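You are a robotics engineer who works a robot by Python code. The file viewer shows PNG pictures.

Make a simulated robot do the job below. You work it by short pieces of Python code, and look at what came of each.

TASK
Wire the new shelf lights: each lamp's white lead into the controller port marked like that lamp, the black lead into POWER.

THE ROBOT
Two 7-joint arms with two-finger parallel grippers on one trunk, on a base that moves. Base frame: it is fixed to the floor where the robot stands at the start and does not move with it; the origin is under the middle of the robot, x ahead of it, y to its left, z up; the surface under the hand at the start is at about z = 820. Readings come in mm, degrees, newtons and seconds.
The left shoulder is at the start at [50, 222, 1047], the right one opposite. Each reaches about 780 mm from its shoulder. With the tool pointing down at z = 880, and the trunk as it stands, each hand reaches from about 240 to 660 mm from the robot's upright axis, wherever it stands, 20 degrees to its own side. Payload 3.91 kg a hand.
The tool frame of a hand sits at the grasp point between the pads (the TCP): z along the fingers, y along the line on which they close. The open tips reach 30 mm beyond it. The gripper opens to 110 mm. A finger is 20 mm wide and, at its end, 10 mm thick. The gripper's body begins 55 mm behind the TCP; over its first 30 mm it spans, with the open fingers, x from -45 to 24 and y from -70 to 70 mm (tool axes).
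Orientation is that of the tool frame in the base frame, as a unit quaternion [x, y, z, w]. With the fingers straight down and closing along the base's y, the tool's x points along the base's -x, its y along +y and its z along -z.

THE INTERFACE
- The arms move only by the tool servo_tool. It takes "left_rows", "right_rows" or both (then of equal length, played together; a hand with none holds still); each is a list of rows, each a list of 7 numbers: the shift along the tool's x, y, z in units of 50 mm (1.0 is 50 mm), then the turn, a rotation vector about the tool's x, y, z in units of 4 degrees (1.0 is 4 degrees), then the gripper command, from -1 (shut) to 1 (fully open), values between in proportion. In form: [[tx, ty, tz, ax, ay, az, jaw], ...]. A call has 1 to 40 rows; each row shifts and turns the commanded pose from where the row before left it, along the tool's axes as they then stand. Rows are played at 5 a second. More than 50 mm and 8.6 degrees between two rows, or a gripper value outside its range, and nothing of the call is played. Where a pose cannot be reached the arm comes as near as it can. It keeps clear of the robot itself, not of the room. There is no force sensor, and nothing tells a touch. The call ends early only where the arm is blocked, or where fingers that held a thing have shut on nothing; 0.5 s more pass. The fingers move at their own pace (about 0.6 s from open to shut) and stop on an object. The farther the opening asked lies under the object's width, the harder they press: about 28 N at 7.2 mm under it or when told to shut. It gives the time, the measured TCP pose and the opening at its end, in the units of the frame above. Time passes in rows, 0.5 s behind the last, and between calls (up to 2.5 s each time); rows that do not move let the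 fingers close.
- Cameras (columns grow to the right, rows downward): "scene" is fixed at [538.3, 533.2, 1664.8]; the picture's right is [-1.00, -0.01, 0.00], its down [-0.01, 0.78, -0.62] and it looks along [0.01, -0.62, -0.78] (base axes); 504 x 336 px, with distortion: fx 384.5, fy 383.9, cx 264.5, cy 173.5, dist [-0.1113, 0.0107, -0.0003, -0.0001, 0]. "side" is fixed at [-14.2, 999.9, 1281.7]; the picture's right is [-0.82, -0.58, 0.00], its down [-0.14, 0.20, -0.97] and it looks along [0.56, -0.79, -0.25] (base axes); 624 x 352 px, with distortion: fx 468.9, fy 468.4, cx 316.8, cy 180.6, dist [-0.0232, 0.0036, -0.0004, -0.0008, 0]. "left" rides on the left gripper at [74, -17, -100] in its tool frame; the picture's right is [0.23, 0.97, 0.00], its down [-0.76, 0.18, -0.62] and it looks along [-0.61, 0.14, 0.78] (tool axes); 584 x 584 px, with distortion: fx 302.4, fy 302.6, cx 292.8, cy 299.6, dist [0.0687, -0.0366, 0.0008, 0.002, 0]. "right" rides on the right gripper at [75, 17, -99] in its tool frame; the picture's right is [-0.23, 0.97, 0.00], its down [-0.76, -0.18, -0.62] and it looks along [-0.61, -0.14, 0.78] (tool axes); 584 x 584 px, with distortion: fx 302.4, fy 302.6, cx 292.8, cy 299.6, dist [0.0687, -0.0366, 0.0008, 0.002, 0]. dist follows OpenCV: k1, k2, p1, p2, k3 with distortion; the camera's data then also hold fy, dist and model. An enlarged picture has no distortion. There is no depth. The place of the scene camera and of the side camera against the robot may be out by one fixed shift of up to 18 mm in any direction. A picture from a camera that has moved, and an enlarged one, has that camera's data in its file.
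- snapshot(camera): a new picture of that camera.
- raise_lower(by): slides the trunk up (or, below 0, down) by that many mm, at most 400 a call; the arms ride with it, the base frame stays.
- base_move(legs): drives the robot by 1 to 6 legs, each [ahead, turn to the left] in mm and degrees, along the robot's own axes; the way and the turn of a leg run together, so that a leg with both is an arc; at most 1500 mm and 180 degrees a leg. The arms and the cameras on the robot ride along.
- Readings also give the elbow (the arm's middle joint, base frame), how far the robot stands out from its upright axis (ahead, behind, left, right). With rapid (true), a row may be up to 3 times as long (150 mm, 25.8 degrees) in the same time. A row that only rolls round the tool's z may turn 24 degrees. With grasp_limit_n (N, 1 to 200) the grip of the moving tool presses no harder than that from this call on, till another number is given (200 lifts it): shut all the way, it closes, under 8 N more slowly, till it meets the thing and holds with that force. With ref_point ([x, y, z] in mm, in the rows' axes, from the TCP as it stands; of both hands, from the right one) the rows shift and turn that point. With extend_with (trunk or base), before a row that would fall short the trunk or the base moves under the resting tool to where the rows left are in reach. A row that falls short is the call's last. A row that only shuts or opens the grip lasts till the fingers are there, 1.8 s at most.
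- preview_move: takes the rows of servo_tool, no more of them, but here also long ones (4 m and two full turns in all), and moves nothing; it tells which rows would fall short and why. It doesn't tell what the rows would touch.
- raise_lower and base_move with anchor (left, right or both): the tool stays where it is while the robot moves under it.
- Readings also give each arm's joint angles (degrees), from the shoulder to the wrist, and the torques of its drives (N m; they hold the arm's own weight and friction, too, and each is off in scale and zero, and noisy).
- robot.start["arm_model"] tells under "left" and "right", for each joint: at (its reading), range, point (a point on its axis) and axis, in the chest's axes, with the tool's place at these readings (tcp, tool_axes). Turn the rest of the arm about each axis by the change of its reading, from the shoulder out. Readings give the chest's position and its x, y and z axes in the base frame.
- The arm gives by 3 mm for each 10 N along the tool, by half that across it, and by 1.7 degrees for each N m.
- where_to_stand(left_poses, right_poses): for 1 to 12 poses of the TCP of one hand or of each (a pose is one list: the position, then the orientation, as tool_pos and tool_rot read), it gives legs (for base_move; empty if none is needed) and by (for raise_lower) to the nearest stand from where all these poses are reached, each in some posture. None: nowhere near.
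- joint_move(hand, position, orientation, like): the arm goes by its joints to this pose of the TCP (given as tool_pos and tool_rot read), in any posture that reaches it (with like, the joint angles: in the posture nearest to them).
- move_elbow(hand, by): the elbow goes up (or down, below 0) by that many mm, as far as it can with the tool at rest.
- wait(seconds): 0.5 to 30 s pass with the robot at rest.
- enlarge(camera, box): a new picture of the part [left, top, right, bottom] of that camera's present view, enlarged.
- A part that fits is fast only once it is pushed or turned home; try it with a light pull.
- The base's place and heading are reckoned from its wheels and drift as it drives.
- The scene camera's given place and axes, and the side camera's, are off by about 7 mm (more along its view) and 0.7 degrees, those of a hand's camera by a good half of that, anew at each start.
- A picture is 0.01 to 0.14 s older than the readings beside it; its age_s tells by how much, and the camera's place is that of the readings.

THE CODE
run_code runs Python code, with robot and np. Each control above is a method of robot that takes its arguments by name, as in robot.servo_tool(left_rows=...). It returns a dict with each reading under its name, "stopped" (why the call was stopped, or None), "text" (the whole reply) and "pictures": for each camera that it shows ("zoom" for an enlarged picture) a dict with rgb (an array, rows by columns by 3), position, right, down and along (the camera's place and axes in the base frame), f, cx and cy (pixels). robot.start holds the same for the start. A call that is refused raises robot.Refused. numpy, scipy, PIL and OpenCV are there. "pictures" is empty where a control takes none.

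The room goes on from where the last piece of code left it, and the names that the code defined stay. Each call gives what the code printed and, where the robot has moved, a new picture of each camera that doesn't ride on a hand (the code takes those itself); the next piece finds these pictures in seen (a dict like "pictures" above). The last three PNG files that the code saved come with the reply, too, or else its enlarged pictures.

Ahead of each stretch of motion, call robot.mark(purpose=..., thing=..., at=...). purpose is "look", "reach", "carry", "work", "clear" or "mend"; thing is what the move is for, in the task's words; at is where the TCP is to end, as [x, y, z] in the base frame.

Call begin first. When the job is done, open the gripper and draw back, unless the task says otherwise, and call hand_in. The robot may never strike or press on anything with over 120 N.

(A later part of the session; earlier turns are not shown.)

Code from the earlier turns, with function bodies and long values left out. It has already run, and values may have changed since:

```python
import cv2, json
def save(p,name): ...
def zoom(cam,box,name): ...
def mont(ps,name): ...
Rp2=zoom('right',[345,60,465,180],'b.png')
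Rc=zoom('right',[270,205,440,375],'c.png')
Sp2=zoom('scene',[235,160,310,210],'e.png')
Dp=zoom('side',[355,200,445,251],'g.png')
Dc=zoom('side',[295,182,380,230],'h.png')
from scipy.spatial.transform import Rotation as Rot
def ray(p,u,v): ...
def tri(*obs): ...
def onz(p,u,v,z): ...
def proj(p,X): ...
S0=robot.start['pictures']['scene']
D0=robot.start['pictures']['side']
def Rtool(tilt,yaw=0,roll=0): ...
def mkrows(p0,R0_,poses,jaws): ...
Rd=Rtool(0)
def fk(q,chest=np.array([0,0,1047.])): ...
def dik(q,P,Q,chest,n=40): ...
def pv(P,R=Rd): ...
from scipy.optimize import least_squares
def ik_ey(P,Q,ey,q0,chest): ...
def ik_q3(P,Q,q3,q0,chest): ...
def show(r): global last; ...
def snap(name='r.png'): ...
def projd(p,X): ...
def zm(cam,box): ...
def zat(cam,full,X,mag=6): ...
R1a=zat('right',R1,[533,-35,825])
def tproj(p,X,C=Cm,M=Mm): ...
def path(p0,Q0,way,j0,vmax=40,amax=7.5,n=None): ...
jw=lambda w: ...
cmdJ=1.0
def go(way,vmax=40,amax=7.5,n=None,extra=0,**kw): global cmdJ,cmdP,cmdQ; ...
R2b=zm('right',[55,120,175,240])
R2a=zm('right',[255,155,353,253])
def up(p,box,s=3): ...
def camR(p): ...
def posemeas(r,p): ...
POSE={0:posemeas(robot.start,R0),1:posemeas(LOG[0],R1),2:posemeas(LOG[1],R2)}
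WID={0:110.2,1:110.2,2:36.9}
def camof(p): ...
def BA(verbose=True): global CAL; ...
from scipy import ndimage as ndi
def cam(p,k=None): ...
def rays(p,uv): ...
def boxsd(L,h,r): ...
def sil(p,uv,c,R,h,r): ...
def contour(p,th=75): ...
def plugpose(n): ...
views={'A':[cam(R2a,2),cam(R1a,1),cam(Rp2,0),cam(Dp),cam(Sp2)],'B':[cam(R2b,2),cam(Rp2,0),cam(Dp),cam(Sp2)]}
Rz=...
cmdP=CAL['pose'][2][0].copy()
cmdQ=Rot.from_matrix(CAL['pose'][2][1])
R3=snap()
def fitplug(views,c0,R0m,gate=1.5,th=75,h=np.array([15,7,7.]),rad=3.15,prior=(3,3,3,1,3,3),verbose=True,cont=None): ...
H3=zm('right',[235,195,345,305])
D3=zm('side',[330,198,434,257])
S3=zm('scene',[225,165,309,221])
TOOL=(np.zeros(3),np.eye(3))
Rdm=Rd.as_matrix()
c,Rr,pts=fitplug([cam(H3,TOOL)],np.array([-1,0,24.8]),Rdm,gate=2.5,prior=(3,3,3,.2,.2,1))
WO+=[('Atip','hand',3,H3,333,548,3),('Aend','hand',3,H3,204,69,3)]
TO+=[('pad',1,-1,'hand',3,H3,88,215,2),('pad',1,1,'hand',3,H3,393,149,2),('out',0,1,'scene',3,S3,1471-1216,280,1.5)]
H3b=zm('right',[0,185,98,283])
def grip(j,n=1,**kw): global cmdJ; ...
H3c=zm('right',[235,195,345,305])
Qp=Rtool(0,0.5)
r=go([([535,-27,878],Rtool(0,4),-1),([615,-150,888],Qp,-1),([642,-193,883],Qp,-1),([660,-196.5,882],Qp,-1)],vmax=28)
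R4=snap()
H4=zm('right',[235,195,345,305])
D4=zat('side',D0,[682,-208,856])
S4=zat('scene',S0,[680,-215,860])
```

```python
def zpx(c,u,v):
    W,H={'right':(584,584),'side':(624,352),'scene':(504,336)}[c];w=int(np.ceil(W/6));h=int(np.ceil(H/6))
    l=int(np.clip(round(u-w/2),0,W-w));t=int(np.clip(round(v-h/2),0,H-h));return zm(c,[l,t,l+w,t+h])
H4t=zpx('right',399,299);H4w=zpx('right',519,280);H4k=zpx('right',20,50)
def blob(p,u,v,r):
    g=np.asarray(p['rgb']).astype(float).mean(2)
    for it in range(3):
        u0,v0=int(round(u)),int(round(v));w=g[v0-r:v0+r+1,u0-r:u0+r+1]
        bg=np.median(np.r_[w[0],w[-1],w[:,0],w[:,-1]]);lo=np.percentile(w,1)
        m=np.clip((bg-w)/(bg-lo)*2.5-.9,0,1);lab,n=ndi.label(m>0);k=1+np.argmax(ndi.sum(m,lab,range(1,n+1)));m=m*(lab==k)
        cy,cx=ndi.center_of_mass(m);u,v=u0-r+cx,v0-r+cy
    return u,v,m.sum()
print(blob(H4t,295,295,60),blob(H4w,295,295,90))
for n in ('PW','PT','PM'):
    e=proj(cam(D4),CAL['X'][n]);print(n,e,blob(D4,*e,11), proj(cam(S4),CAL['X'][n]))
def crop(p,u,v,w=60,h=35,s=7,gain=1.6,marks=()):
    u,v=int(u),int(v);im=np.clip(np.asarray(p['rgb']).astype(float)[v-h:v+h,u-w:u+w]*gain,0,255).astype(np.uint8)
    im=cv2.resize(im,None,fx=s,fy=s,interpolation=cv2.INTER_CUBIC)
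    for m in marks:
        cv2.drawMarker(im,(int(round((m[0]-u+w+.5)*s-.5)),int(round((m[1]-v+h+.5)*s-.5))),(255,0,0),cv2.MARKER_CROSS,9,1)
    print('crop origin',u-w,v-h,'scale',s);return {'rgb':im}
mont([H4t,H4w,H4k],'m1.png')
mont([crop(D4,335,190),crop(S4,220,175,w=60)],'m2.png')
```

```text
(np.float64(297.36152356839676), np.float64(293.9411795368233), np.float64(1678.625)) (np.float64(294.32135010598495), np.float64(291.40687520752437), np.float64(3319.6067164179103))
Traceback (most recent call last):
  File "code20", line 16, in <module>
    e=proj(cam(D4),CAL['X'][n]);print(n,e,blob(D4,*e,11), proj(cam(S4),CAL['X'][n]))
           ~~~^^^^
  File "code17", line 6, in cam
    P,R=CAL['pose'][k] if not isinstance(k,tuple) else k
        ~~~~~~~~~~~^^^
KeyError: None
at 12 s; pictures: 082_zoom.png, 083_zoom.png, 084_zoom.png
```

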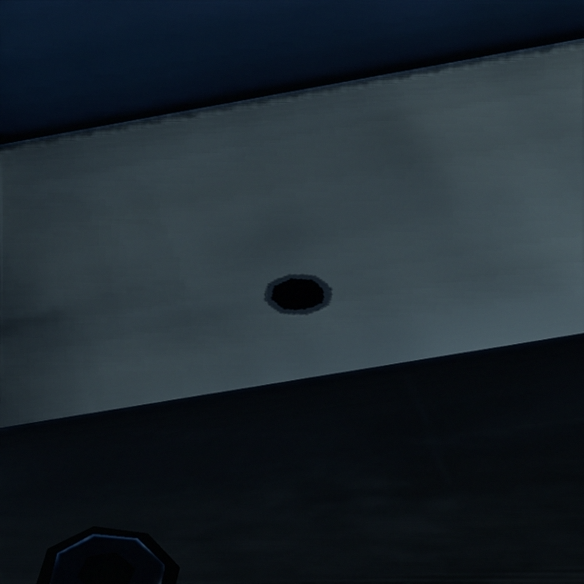

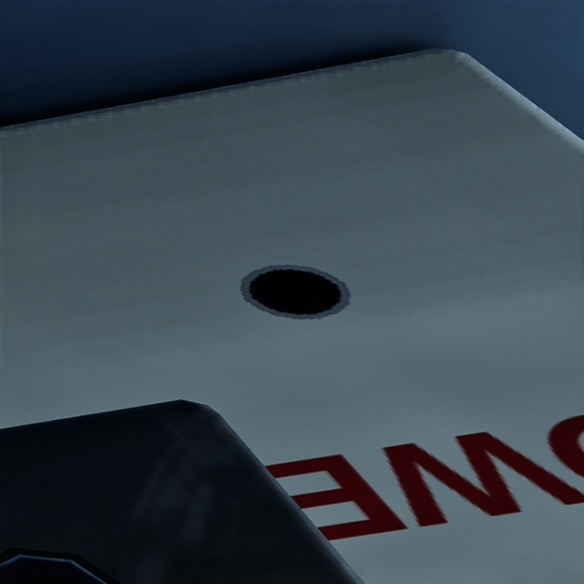

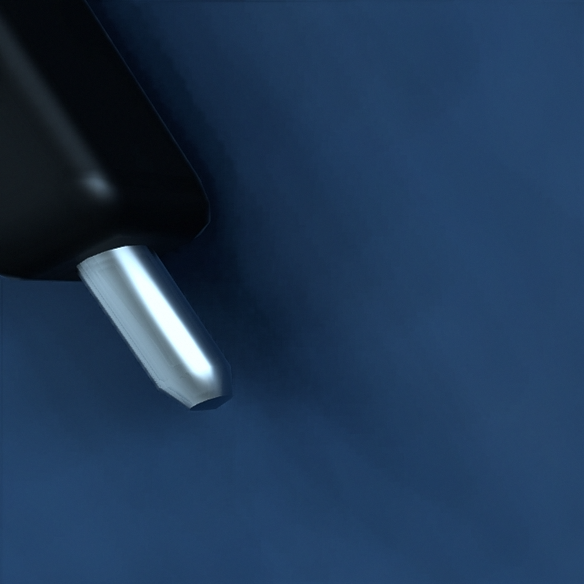

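```python
print(D4['position'],D0['position'],S4['position'],S0['position'],D4['along'],D0['along'])
def camof(p):
    if np.linalg.norm(p['position']-S0['position'])<60: return 'scene'
    if np.linalg.norm(p['position']-D0['position'])<60: return 'side'
    return 'hand'
POSE[4]=posemeas(r,R4);WID[4]=12.9
WO+=[('PT','hand',4,H4t,297.8,294.2,1),('PW','hand',4,H4w,295,291.8,1),('Ktip','hand',4,H4k,209,403,3),('Btip','hand',3,H3b,487,529,4)]
for n in ('PW','PT','PM'):
    e=proj(cam(D4),CAL['X'][n]);b=blob(D4,*e,11);print(n,e,b);WO.append((n,'side',4,D4,b[0],b[1],.4))
for i,o in enumerate(WO):
    if o[0] in('PW','PT','PM','PB') and (o[3] is Rc or o[3] is Dc):
        b=blob(o[3],o[4],o[5],12);print(o[0],o[4],o[5],b);WO[i]=(*o[:4],b[0],b[1],.4)
TO+=[('out',0,1,'scene',4,S4,895-628,206,1.5)]
BA()
def crop(p,u,v,w=60,h=35,s=7,gain=1.6,marks=()):
    u,v=int(u),int(v);im=np.clip(np.asarray(p['rgb']).astype(float)[v-h:v+h,u-w:u+w]*gain,0,255).astype(np.uint8)
    im=cv2.resize(im,None,fx=s,fy=s,interpolation=cv2.INTER_CUBIC)
    for m in marks:
        cv2.drawMarker(im,(int(round((m[0]-u+w+.5)*s-.5)),int(round((m[1]-v+h+.5)*s-.5))),(255,0,0),cv2.MARKER_CROSS,9,1)
    print('crop origin',u-w,v-h,'scale',s);return {'rgb':im}
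P3,R3m=CAL['pose'][3];tipT=R3m.T@(CAL['X']['Atip']-P3);endT=R3m.T@(CAL['X']['Aend']-P3);print('in tool',tipT,endT)
tipT[1]=0;endT[1]=0
P4,R4m=CAL['pose'][4];tip=P4+R4m@tipT;end=P4+R4m@endT;print(P4,(Rot.from_matrix(R4m)*Rd.inv()).as_rotvec(degrees=True),'tip',tip,'end',end,'hole-tip',CAL['X']['PM']-tip)
def over(p,Xs,c,**k):
    q=cam(p);return crop(p,*proj(q,c),marks=[proj(q,X) for X in Xs],**k)
mont([over(D4,[tip,end,CAL['X']['PM']],tip-[20,0,0],w=65),over(S4,[tip,end,CAL['X']['PM']],tip-[20,0,0],w=80,s=6)],'m2.png')
```

```text
[ -14.1  999.9 1281.7] [ -14.2  999.9 1281.7] [ 538.5  533.2 1664.8] [ 538.3  533.2 1664.8] [ 0.56 -0.79 -0.25] [ 0.56 -0.79 -0.25]
PW [163.7  237.57] (np.float64(163.8046522794569), np.float64(237.0655693973911), np.float64(72.09038461538461))
PT [227.57 207.39] (np.float64(227.61543794284225), np.float64(206.927923817275), np.float64(33.04200885668277))
PM [282.49 181.37] (np.float64(282.390188616466), np.float64(181.0318797180111), np.float64(28.968072289156627))
PW 457.5 186 (np.float64(457.1467253581909), np.float64(185.5302157776627), np.float64(96.38935108153079))
PW 286.5 233.5 (np.float64(286.18366194517176), np.float64(233.64724754724125), np.float64(112.4078014184397))
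PT 330.5 209.5 (np.float64(330.0299112311849), np.float64(209.11964492473948), np.float64(43.18333333333333))
PT 365 197 (np.float64(364.61333931595476), np.float64(196.53127849585317), np.float64(49.97396021699819))
PM 217.5 230.5 (np.float64(217.13758692492044), np.float64(230.11146033866342), np.float64(41.3869918699187))
PM 432.5 164.5 (np.float64(431.9897628458498), np.float64(164.58264822134387), np.float64(45.17857142857143))
PB 108 250.5 (np.float64(107.57594936708861), np.float64(250.4653012724242), np.float64(41.14974533106961))
PB 496 134.5 (np.float64(495.50642973065163), np.float64(134.5193040378723), np.float64(40.425997218766))
cost 21.267739719178095
hand [-1.29  3.93 -9.78  0.07 -0.22 -0.31] [0.42 0.32 0.48 0.1  0.14 0.1 ]
side [-9.72 11.31  3.62 -0.01 -0.42  0.34]
scene [-9.03 14.44  0.08 -0.1   1.    0.69]
odo [-1.71  0.28  0.66] pad [ 9.8   1.13 29.48]
pose 0 [-0.04  0.01 -0.14 -0.04 -0.03  0.01]
pose 1 [ 0.23 -0.21 -0.14 -0.01  0.03 -0.03]
pose 2 [ 0.06  0.61 -0.16  0.01 -0.   -0.  ]
pose 3 [ 0.03 -0.05  0.15 -0.02 -0.    0.02]
pose 4 [-0.25 -0.35  0.29 -0.    0.01  0.04]
Aend [500.75 -22.55 828.34] [0.44 0.4  0.66]
Atip [554.1  -16.92 828.21] [0.48 0.4  0.62]
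Bend [ 471.98 -132.7   828.12] [0.47 0.54 0.68]
Btip [ 525.28 -125.95  828.21] [0.47 0.51 0.66]
Cend [ 494.03 -239.38  828.21] [0.6  0.67 0.7 ]
Ctip [ 547.73 -233.93  828.27] [0.62 0.66 0.69]
Kend [ 516.73 -288.97  829.8 ] [0.69 0.76 0.95]
Ktip [ 565.53 -286.2   827.9 ] [0.58 0.7  0.88]
PB [ 702.28 -250.54  857.48] [0.67 0.61 0.68]
PM [ 701.67 -195.62  857.48] [0.61 0.56 0.68]
PT [ 701.02 -140.6   857.49] [0.55 0.49 0.68]
PW [700.43 -80.73 857.49] [0.53 0.49 0.68]
screw [735.65 -33.71 826.98] [0.84 0.69 1.06]
in tool [-30.64   0.14  24.49] [23.01  0.42 24.2 ]
[ 657.43 -196.39  882.35] [-0.16 -0.28  0.65] tip [ 688.18 -196.11  858.01] end [ 634.54 -196.71  858.04] hole-tip [13.49  0.49 -0.52]
crop origin 272 155 scale 7
crop origin 166 139 scale 6
at 12 s; pictures: m2.png
```

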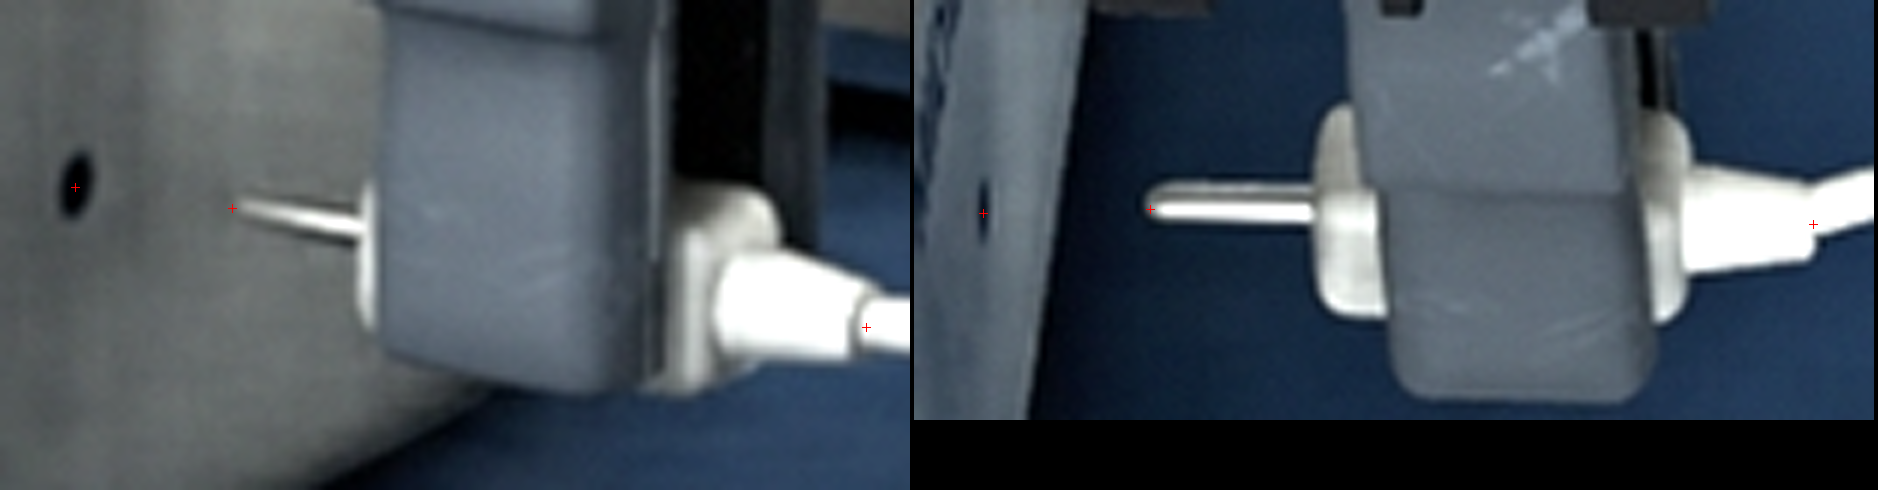

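```python
AX=Rot.from_euler('z',0.62,degrees=True).apply([1,0,0])
def state(port):
    X=CAL['X'][port]+[-20,-12,0]
    return dict(H=zm('right',[235,195,345,305]),D=zat('side',D0,X),S=zat('scene',S0,X))
def holes(Pq,R):
    out=[];full=cam(R4,(Pq,R))
    for n in ('PW','PT','PM','PB'):
        if n in USED: continue
        u,v=projd(full,CAL['X'][n])
        if not(25<u<560) or 205<u<345 or v>372-(u-50)*.165-7: continue
        p=zpx('right',u,v);e=proj(cam(p,(Pq,R)),CAL['X'][n]);b=blob(p,*e,70 if n=='PW' else 48)
        if b[2]>500: out.append((n,p,b[0],b[1]))
    return out
USED=set()
def locate(r,full=None,extra=()):
    full=full or snap();Pm,Qm=posemeas(r,full);hs=holes(Pm,Qm.as_matrix())+list(extra)
    def f(x):
        k=(Pm+x[:3],(Rot.from_rotvec(x[3:],degrees=True)*Qm).as_matrix())
        return np.r_[np.concatenate([(proj(cam(p,k),CAL['X'][n])-[u,v])/1. for n,p,u,v in hs]+[[]]),x[:3]/.55,x[3:]/.08]
    s=least_squares(f,np.zeros(6));P=Pm+s.x[:3];Q=Rot.from_rotvec(s.x[3:],degrees=True)*Qm
    print('locate',[h[0] for h in hs],P,(Q*Rd.inv()).as_rotvec(degrees=True),'corr',s.x[:3]);return P,Q.as_matrix()
def shift(pa,pb,X,d0,w=22,h=22):
    "image motion of the patch at world point X between two enlarged pictures; returns pixel in pb"
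    ua=proj(cam(pa),X);ub=proj(cam(pb),X+d0)
    A=np.asarray(pa['rgb']).astype(np.float32);B=np.asarray(pb['rgb']).astype(np.float32)
    T=cv2.getRectSubPix(A,(2*w+1,2*h+1),tuple(map(float,ua)));I=cv2.getRectSubPix(B,(2*w+25,2*h+25),tuple(map(float,ub)))
    m=cv2.matchTemplate(I,T,cv2.TM_CCOEFF_NORMED);m=ndi.zoom(m,241/25,order=3);j,i=np.unravel_index(m.argmax(),m.shape)
    return ub+np.array([i,j])/10-12,m.max()
def moved(sa,sb,X,d0,**k):
    a,qa=shift(sa['D'],sb['D'],X,d0,**k);b,qb=shift(sa['S'],sb['S'],X,d0,**k)
    Y,e=tri((cam(sb['D']),*a),(cam(sb['S']),*b));print('moved',Y-X,e,round(qa,2),round(qb,2));return Y-X
def view(st,P,R,port,name='m2.png'):
    tip=P+R@tipT;end=P+R@endT;h=CAL['X'][port];print('hole-tip',h-tip)
    mont([over(st['D'],[tip,end,h],tip-[20,0,0],w=65),over(st['S'],[tip,end,h],tip-[20,0,0],w=80,s=6)],name)
st4=dict(H=H4,D=D4,S=S4)
robot.mark(purpose='work',thing="MIDDLE lamp's white lead into the MIDDLE port",at=[685,-195.8,881.8])
d=CAL['X']['PM']-AX*1.8-tip
r=go([(cmdP+d,cmdQ,-1)],n=4)
P5,R5=locate(r);st5=state('PM');print(P5-P4,d);moved(st4,st5,P4+[-5,10,-24],d);view(st5,P5,R5,'PM')
```

```text
stopped None t 13.1
  right_tool_pos [669.4, -196.1, 882.5]
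  right_tool_rot [-0.005, 1.0, -0.001, 0.002]
  right_width 12.9
  right_joint angles [119.9, 17.8, 118.8, 75.0, 48.8, 65.6, 144.5]
  right_joint torques [11.96, -3.09, -2.79, -4.71, -0.05, 0.02, 0.15]
  right_elbow [440.3, -55.8, 1177.1]
  robot x, y, heading [-0.5, -1.6, 41.3]
  chest position [0.9, -0.4, 1047.3]
  cmd [ 671.69 -196.03  881.48] read-cmd [-2.29 -0.07  1.02] [-0.11 -0.23  0.07]
locate ['PW', 'PT'] [ 668.58 -195.79  881.8 ] [-0.13 -0.18  0.64] corr [-1.08 -0.06 -1.05]
[11.15  0.59 -0.55] [11.69  0.47 -0.52]
moved [11.18  0.54 -0.59] [0.1, 0.1] 0.88 0.99
hole-tip [ 2.37 -0.11  0.08]
crop origin 253 153 scale 7
crop origin 149 122 scale 6
at 13 s; pictures: scene, side, r.png, m2.png
```

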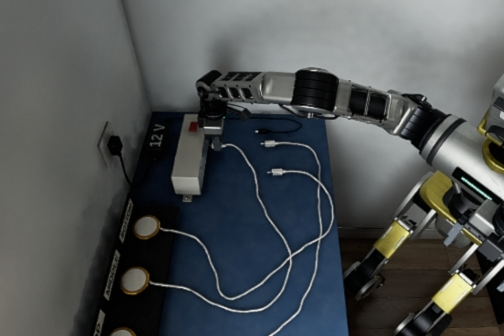

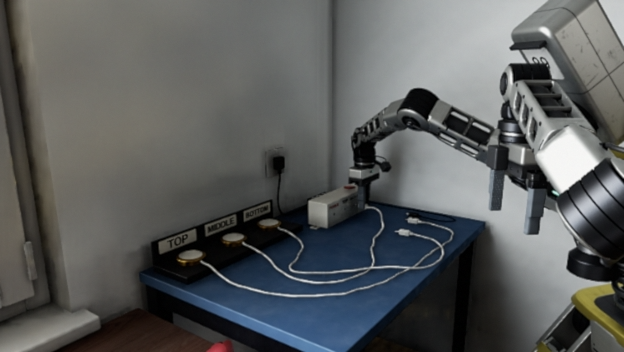

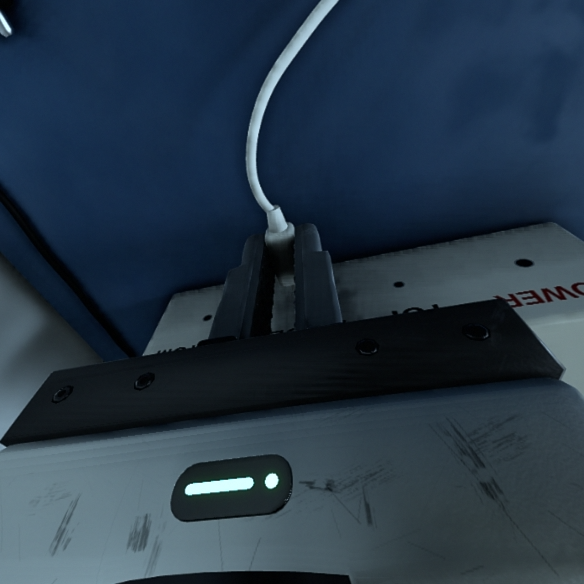

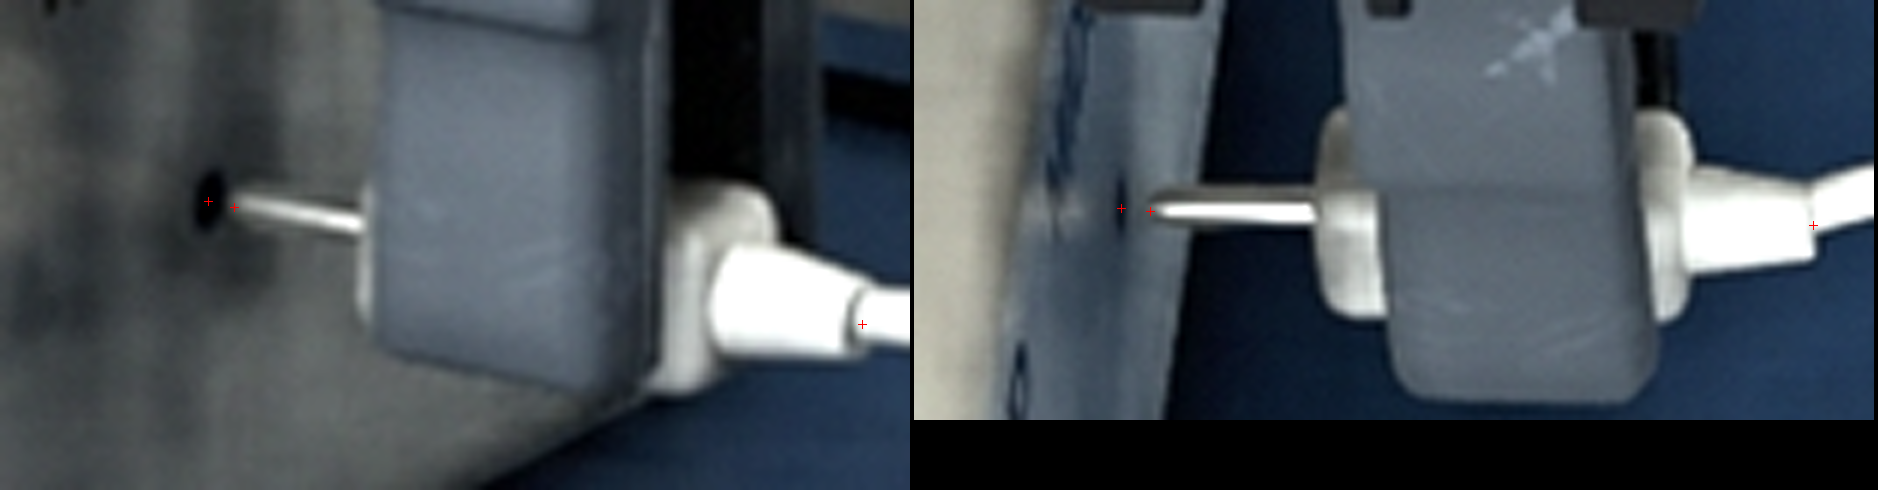

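```python
r=go([(cmdP+AX*18.5+[0,-.1,0],cmdQ,-1)],n=8)
P6,R6=locate(r);st6=state('PM');print(P6-P5);moved(st5,st6,P5+[-5,10,-24],P6-P5);view(st6,P6,R6,'PM')
mont([st5['H'],st6['H']],'m1.png')
```

```text
stopped None t 14.9
  right_tool_pos [685.0, -195.4, 881.8]
  right_tool_rot [-0.005, 1.0, 0.001, -0.004]
  right_width 12.9
  right_joint angles [117.5, 20.2, 118.9, 68.3, 48.5, 68.8, 147.1]
  right_joint torques [13.6, -3.81, -3.25, -7.07, 0.76, -1.7, 0.14]
  right_elbow [447.8, -62.0, 1164.0]
  robot x, y, heading [-0.5, -1.6, 41.3]
  chest position [-0.3, -0.7, 1046.3]
  cmd [ 690.19 -195.93  881.48] read-cmd [-5.19  0.53  0.32] [0.11 0.46 0.07]
locate ['PW', 'PT', 'PB'] [ 683.99 -195.77  882.09] [-0.06  0.49  0.68] corr [-0.63  0.04  0.15]
[15.41  0.02  0.29]
moved [15.2   0.09  0.2 ] [0.0, 0.0] 0.87 0.99
hole-tip [-12.75  -0.18   0.15]
crop origin 228 148 scale 7
crop origin 117 122 scale 6
at 15 s; pictures: scene, side, r.png, m2.png, m1.png
```

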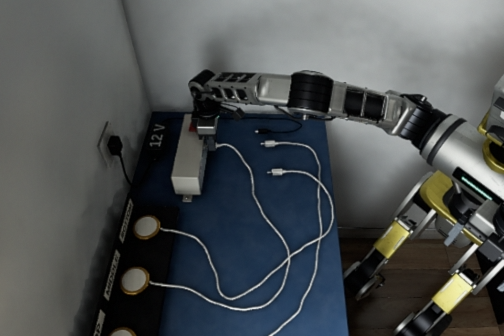

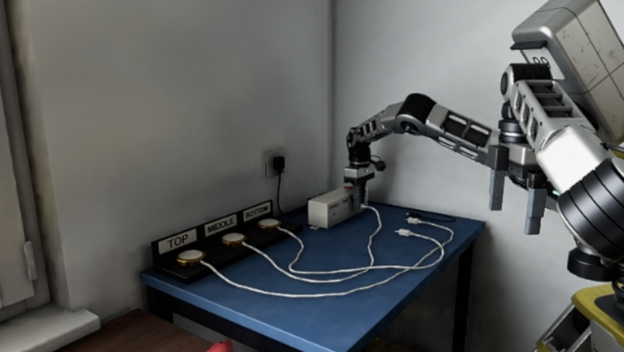

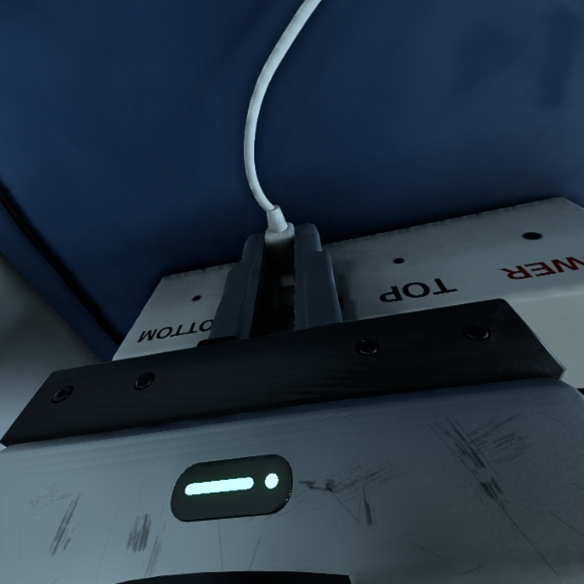

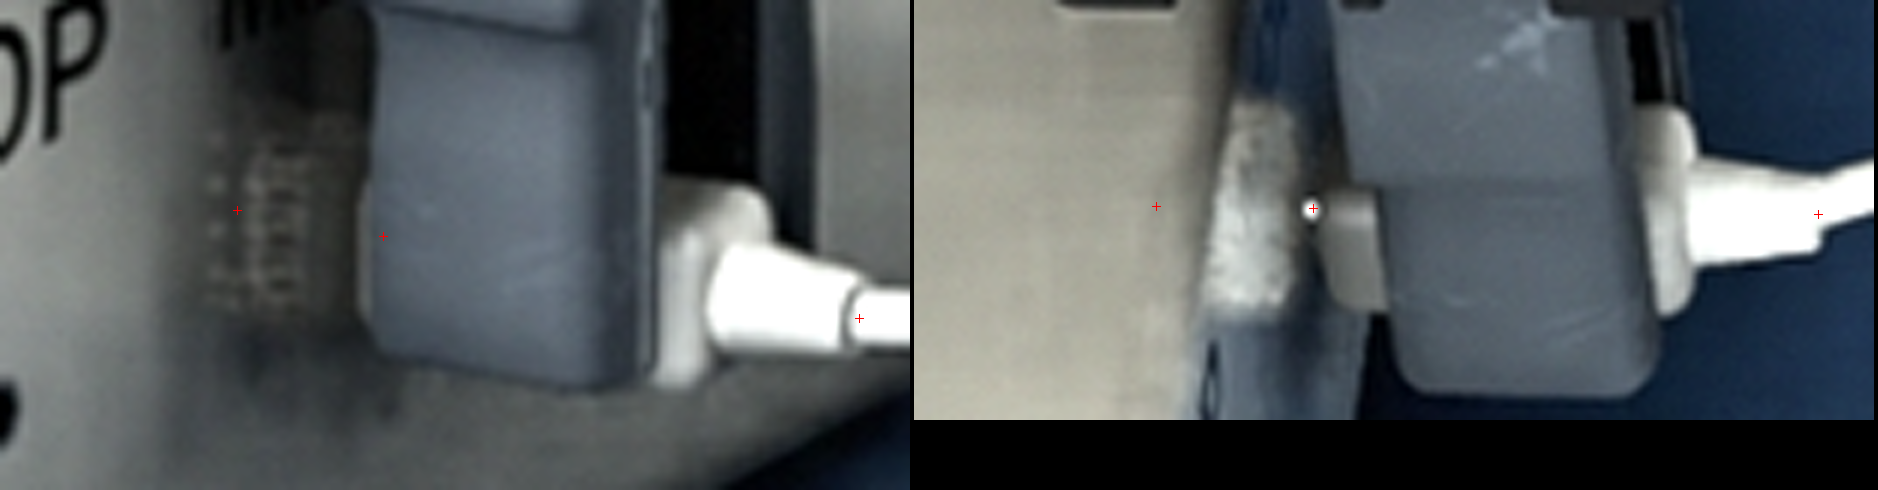

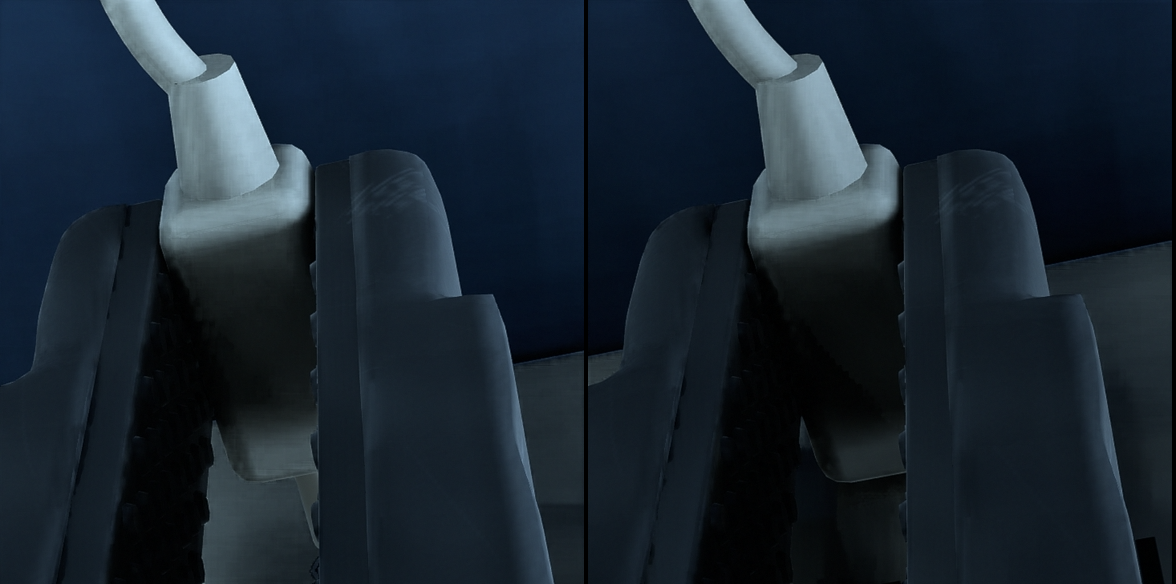

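```python
HB=Rot.from_euler('z',41.1,degrees=True)
def force(r):
    p,R,pts,axs=fk(np.array(r['right_joint angles']));X=p+R.apply([0,0,24.5])
    J=np.cross(axs,X-pts)@HB.inv().apply(AX)/1000;t=np.array(r['right_joint torques'])-[0,0,0,0,-.05,.04,.1]
    F=(J[4:6]@t[4:6])/(J[4:6]@J[4:6]);print('push N',round(F,1));return F
force(r)
r=go([(cmdP+AX*3.5,cmdQ,-1)],n=3);force(r)
P7,R7=locate(r);st7=state('PM');print(P7-P6);moved(st6,st7,P6+[-5,10,-24],P7-P6);view(st7,P7,R7,'PM')
mont([st6['H'],st7['H']],'m1.png')
```

```text
push N 9.1
stopped None t 15.6
  right_tool_pos [684.9, -195.6, 882.4]
  right_tool_rot [-0.005, 1.0, -0.001, -0.008]
  right_width 12.9
  right_joint angles [117.1, 20.6, 118.9, 67.2, 48.4, 69.6, 147.6]
  right_joint torques [14.93, -4.33, -3.87, -9.19, 1.18, -3.0, 0.18]
  right_elbow [446.9, -64.0, 1166.5]
  robot x, y, heading [-0.6, -1.6, 41.3]
  chest position [-0.6, -0.4, 1048.4]
  cmd [ 693.69 -195.89  881.48] read-cmd [-8.79  0.29  0.92] [-0.12  0.92  0.07]
push N 15.4
locate ['PW', 'PT', 'PB'] [ 685.42 -195.73  882.26] [-0.05  0.87  0.61] corr [0.19 0.37 0.12]
[1.43 0.05 0.17]
moved [ 1.1  -0.13  0.25] [0.3, 0.3] 0.96 0.99
hole-tip [-14.01  -0.19   0.18]
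crop origin 226 148 scale 7
crop origin 115 122 scale 6
at 16 s; pictures: scene, side, r.png, m2.png, m1.png
```

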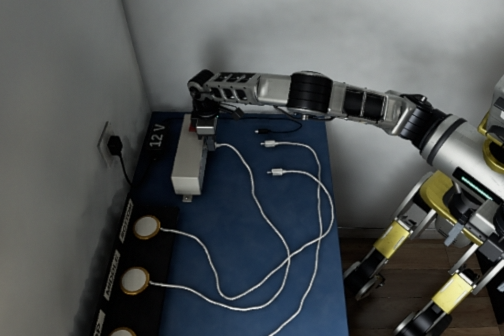

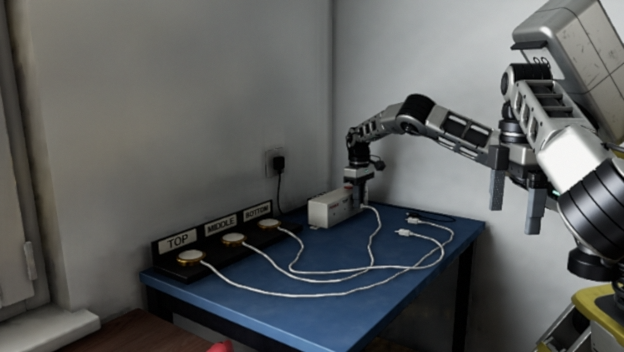

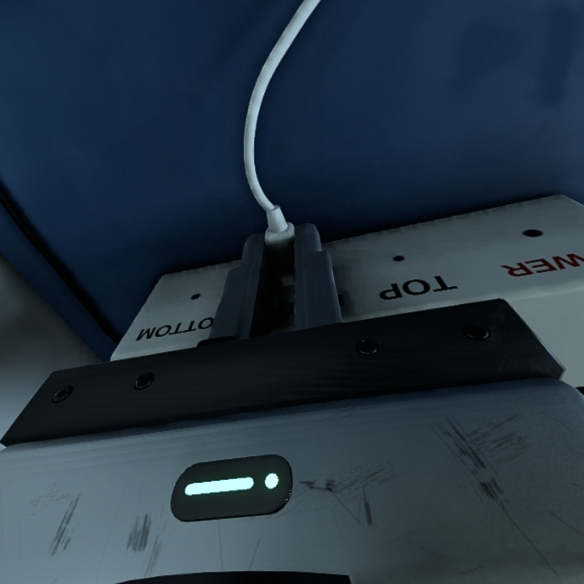

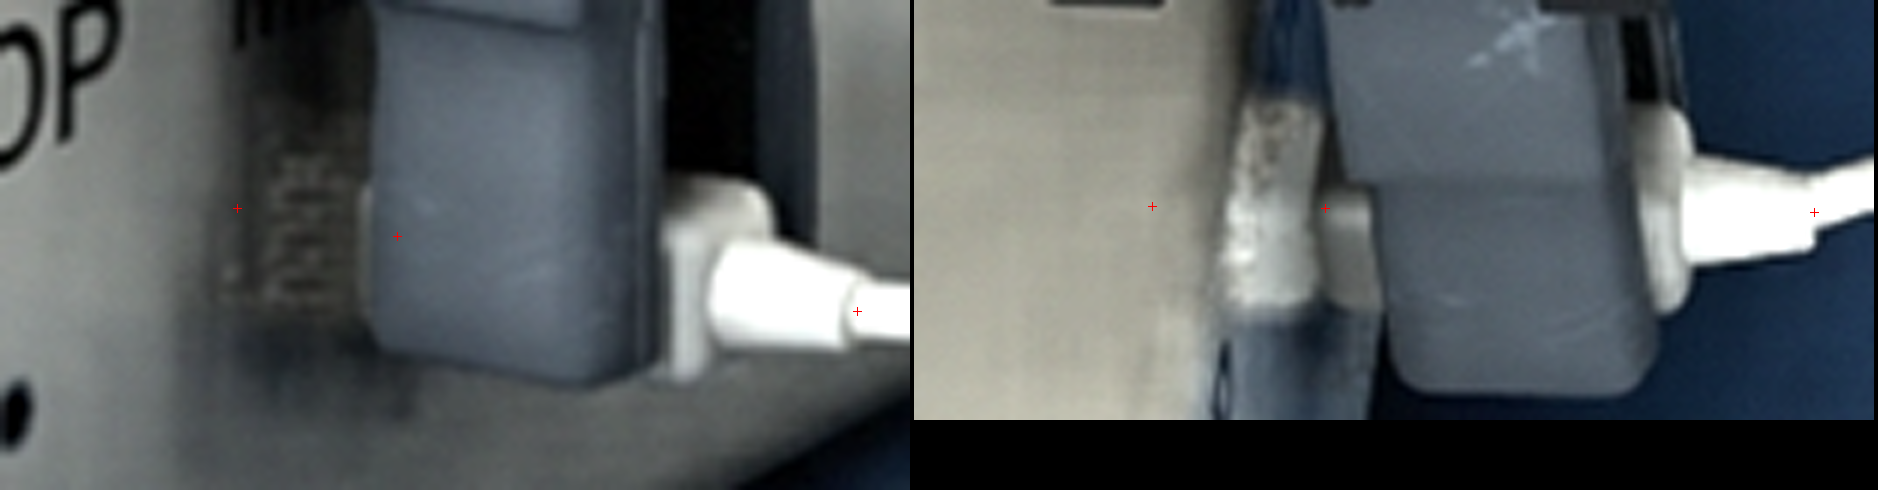

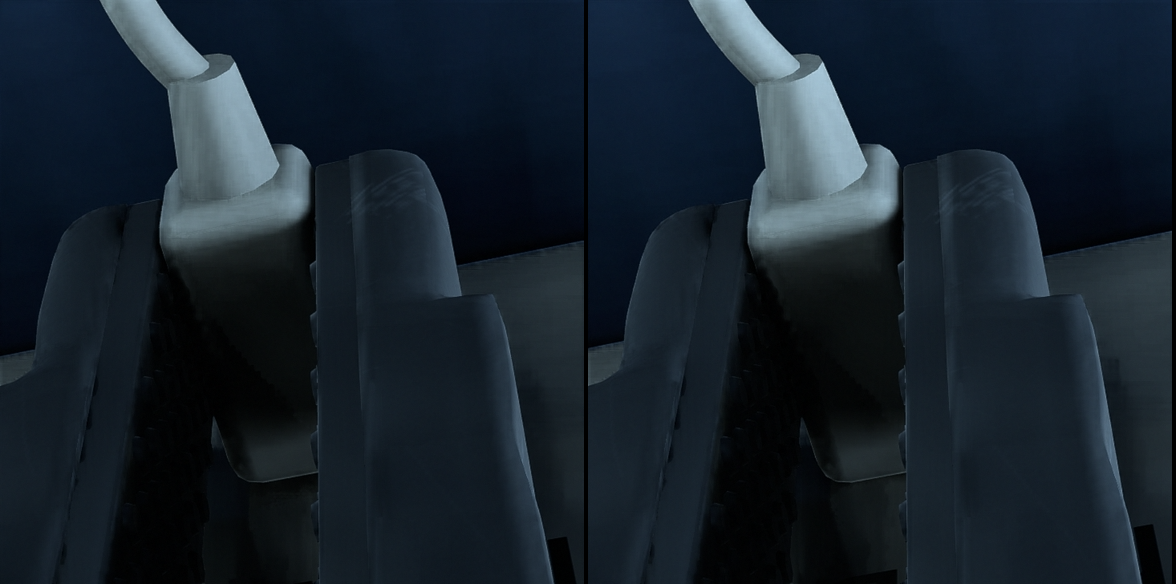

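```python
r=go([(cmdP-AX*6.7,cmdQ,-1)],n=4);force(r)
P8,R8=locate(r);st8=state('PM');print(P8-P7);moved(st7,st8,P7+[-5,10,-24],P8-P7);view(st8,P8,R8,'PM')
mont([st7['H'],st8['H']],'m1.png')
```

```text
stopped None t 16.6
  right_tool_pos [684.6, -195.6, 882.0]
  right_tool_rot [-0.006, 1.0, -0.001, -0.001]
  right_width 12.9
  right_joint angles [117.6, 19.9, 118.8, 68.8, 48.8, 68.3, 146.8]
  right_joint torques [14.08, -4.11, -3.64, -5.23, 0.16, -0.51, 0.08]
  right_elbow [447.1, -58.7, 1163.5]
  robot x, y, heading [-0.4, -1.6, 41.3]
  chest position [0.4, -0.3, 1048.1]
  cmd [ 686.99 -195.96  881.48] read-cmd [-2.39  0.36  0.52] [-0.12  0.11  0.19]
push N 2.8
locate ['PW', 'PT', 'PB'] [ 685.12 -195.73  881.96] [-0.11  0.1   0.67] corr [ 0.01 -0.14  0.36]
[-0.3  -0.   -0.31]
moved [-0.03 -0.02 -0.31] [0.0, 0.0] 0.99 1.0
hole-tip [-14.04  -0.2    0.07]
crop origin 226 148 scale 7
crop origin 115 122 scale 6
at 17 s; pictures: scene, side, r.png, m2.png, m1.png
```

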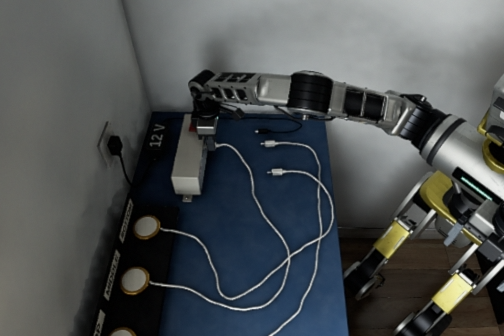

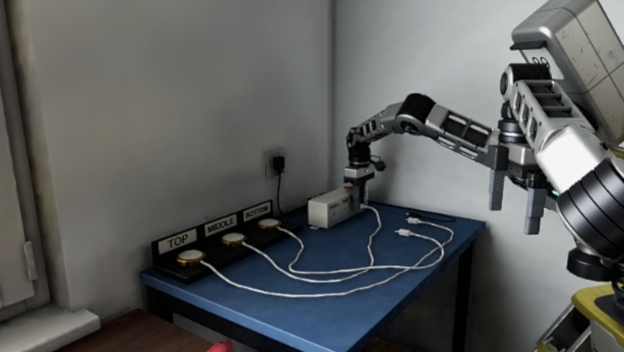

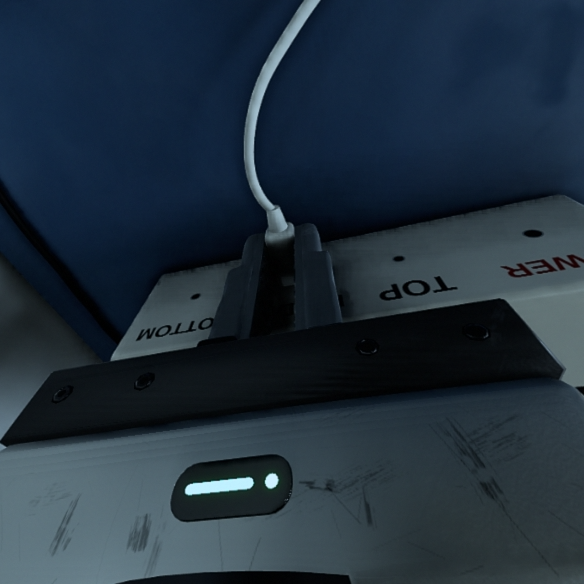

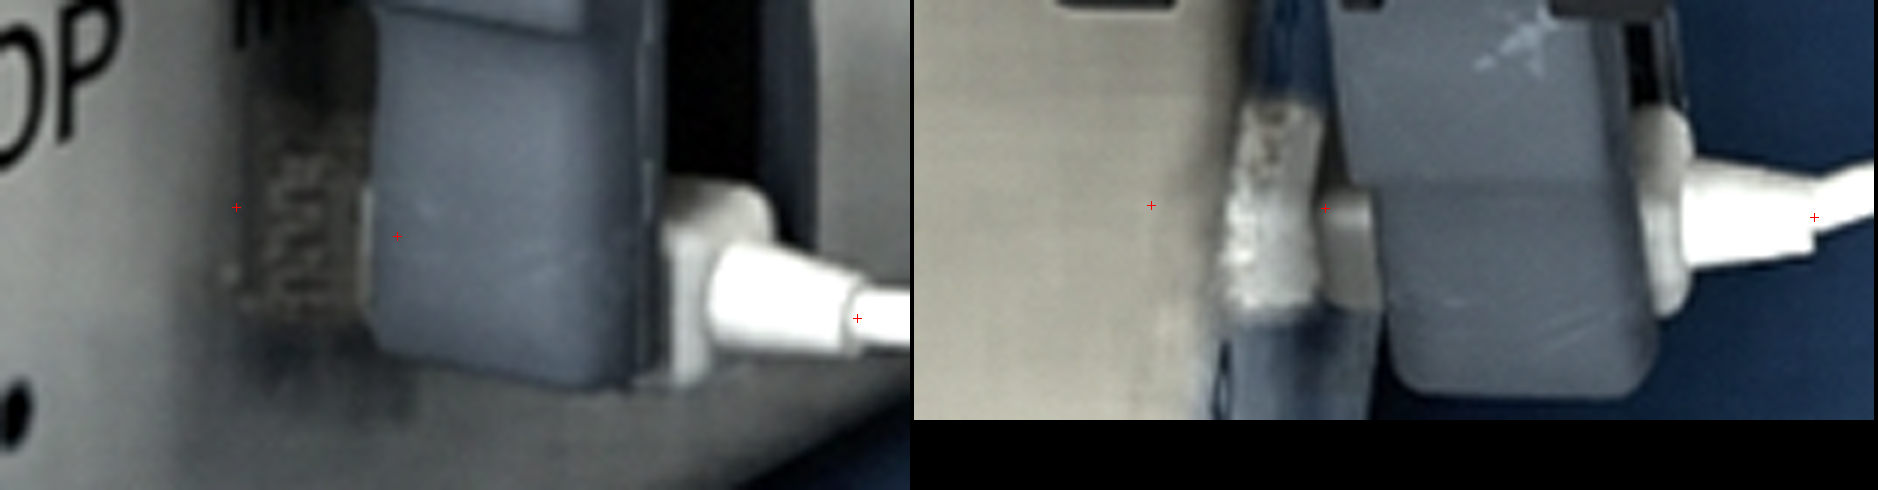

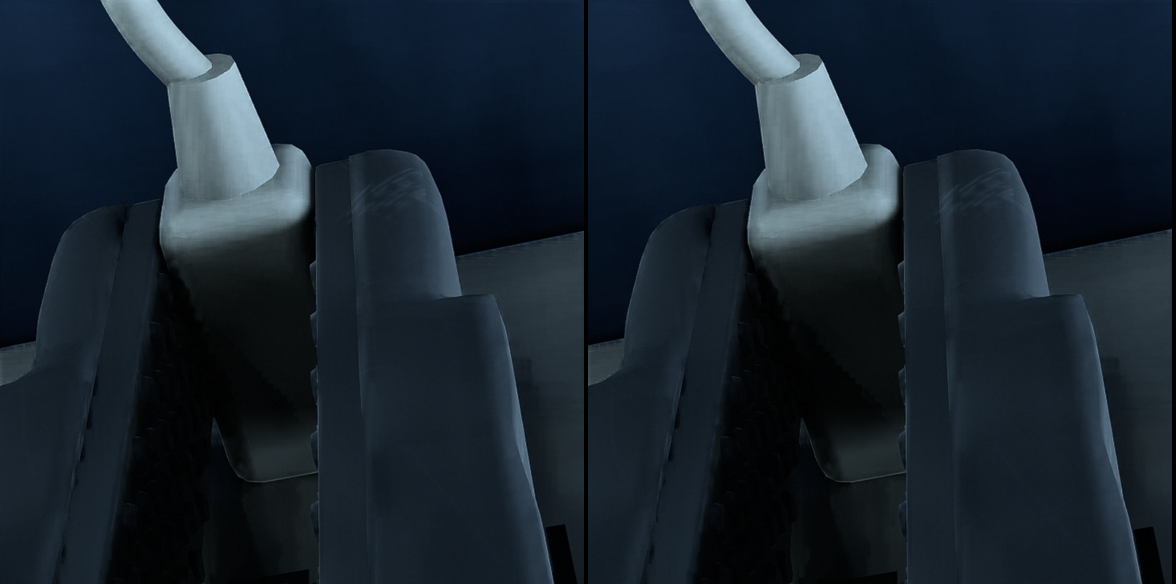

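```python
r=go([(cmdP-AX*3.0,cmdQ,-1)],n=2);force(r)
P9,R9=locate(r);st9=state('PM');print(P9-P8);moved(st8,st9,P8+[-5,10,-24],P9-P8);view(st9,P9,R9,'PM')
Sb=zm('scene',[235,125,335,192]);Db=zm('side',[355,200,459,259])
mont([st9['H'],Sb,Db],'m1.png')
for n in 'BC':
    c0,y0=plugpose(n);print(n,c0,y0,fitplug([cam(Sb),cam(Db)],c0,Rz(y0),gate=3,prior=(5,5,.3,.1,.1,5))[0])
```

```text
stopped None t 17.2
  right_tool_pos [686.0, -195.5, 880.4]
  right_tool_rot [-0.006, 1.0, -0.001, 0.004]
  right_width 12.9
  right_joint angles [118.9, 20.0, 119.9, 69.8, 47.3, 66.7, 147.1]
  right_joint torques [13.42, -4.1, -3.25, -3.72, -0.38, 0.76, 0.06]
  right_elbow [445.6, -63.7, 1172.3]
  robot x, y, heading [-0.4, -1.6, 41.3]
  chest position [0.9, -0.4, 1047.8]
  cmd [ 683.99 -196.    881.48] read-cmd [ 2.01  0.5  -1.08] [-0.11 -0.46  0.19]
push N -3.8
locate ['PW', 'PT', 'PB'] [ 684.91 -195.73  881.67] [-0.16 -0.47  0.69] corr [-0.79  0.04  0.7 ]
[-0.2   0.   -0.28]
moved [-0.03 -0.03 -0.42] [0.0, 0.0] 0.99 0.99
hole-tip [-14.08  -0.19   0.05]
crop origin 226 148 scale 7
crop origin 115 121 scale 6
fit [ 0.57  0.05  0.41  0.05  0.   -0.12] 0.082 [43, 49]
B [ 496.79 -129.56  828.12] 7.212831196817426 [ 497.36 -129.51  828.53]
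fit [ 0.65 -0.32 -0.06  0.02 -0.   -0.1 ] 0.099 [42, 42]
C [ 518.91 -236.86  828.21] 5.792027744089503 [ 519.56 -237.18  828.15]
at 17 s; pictures: scene, side, r.png, m2.png, m1.png
```

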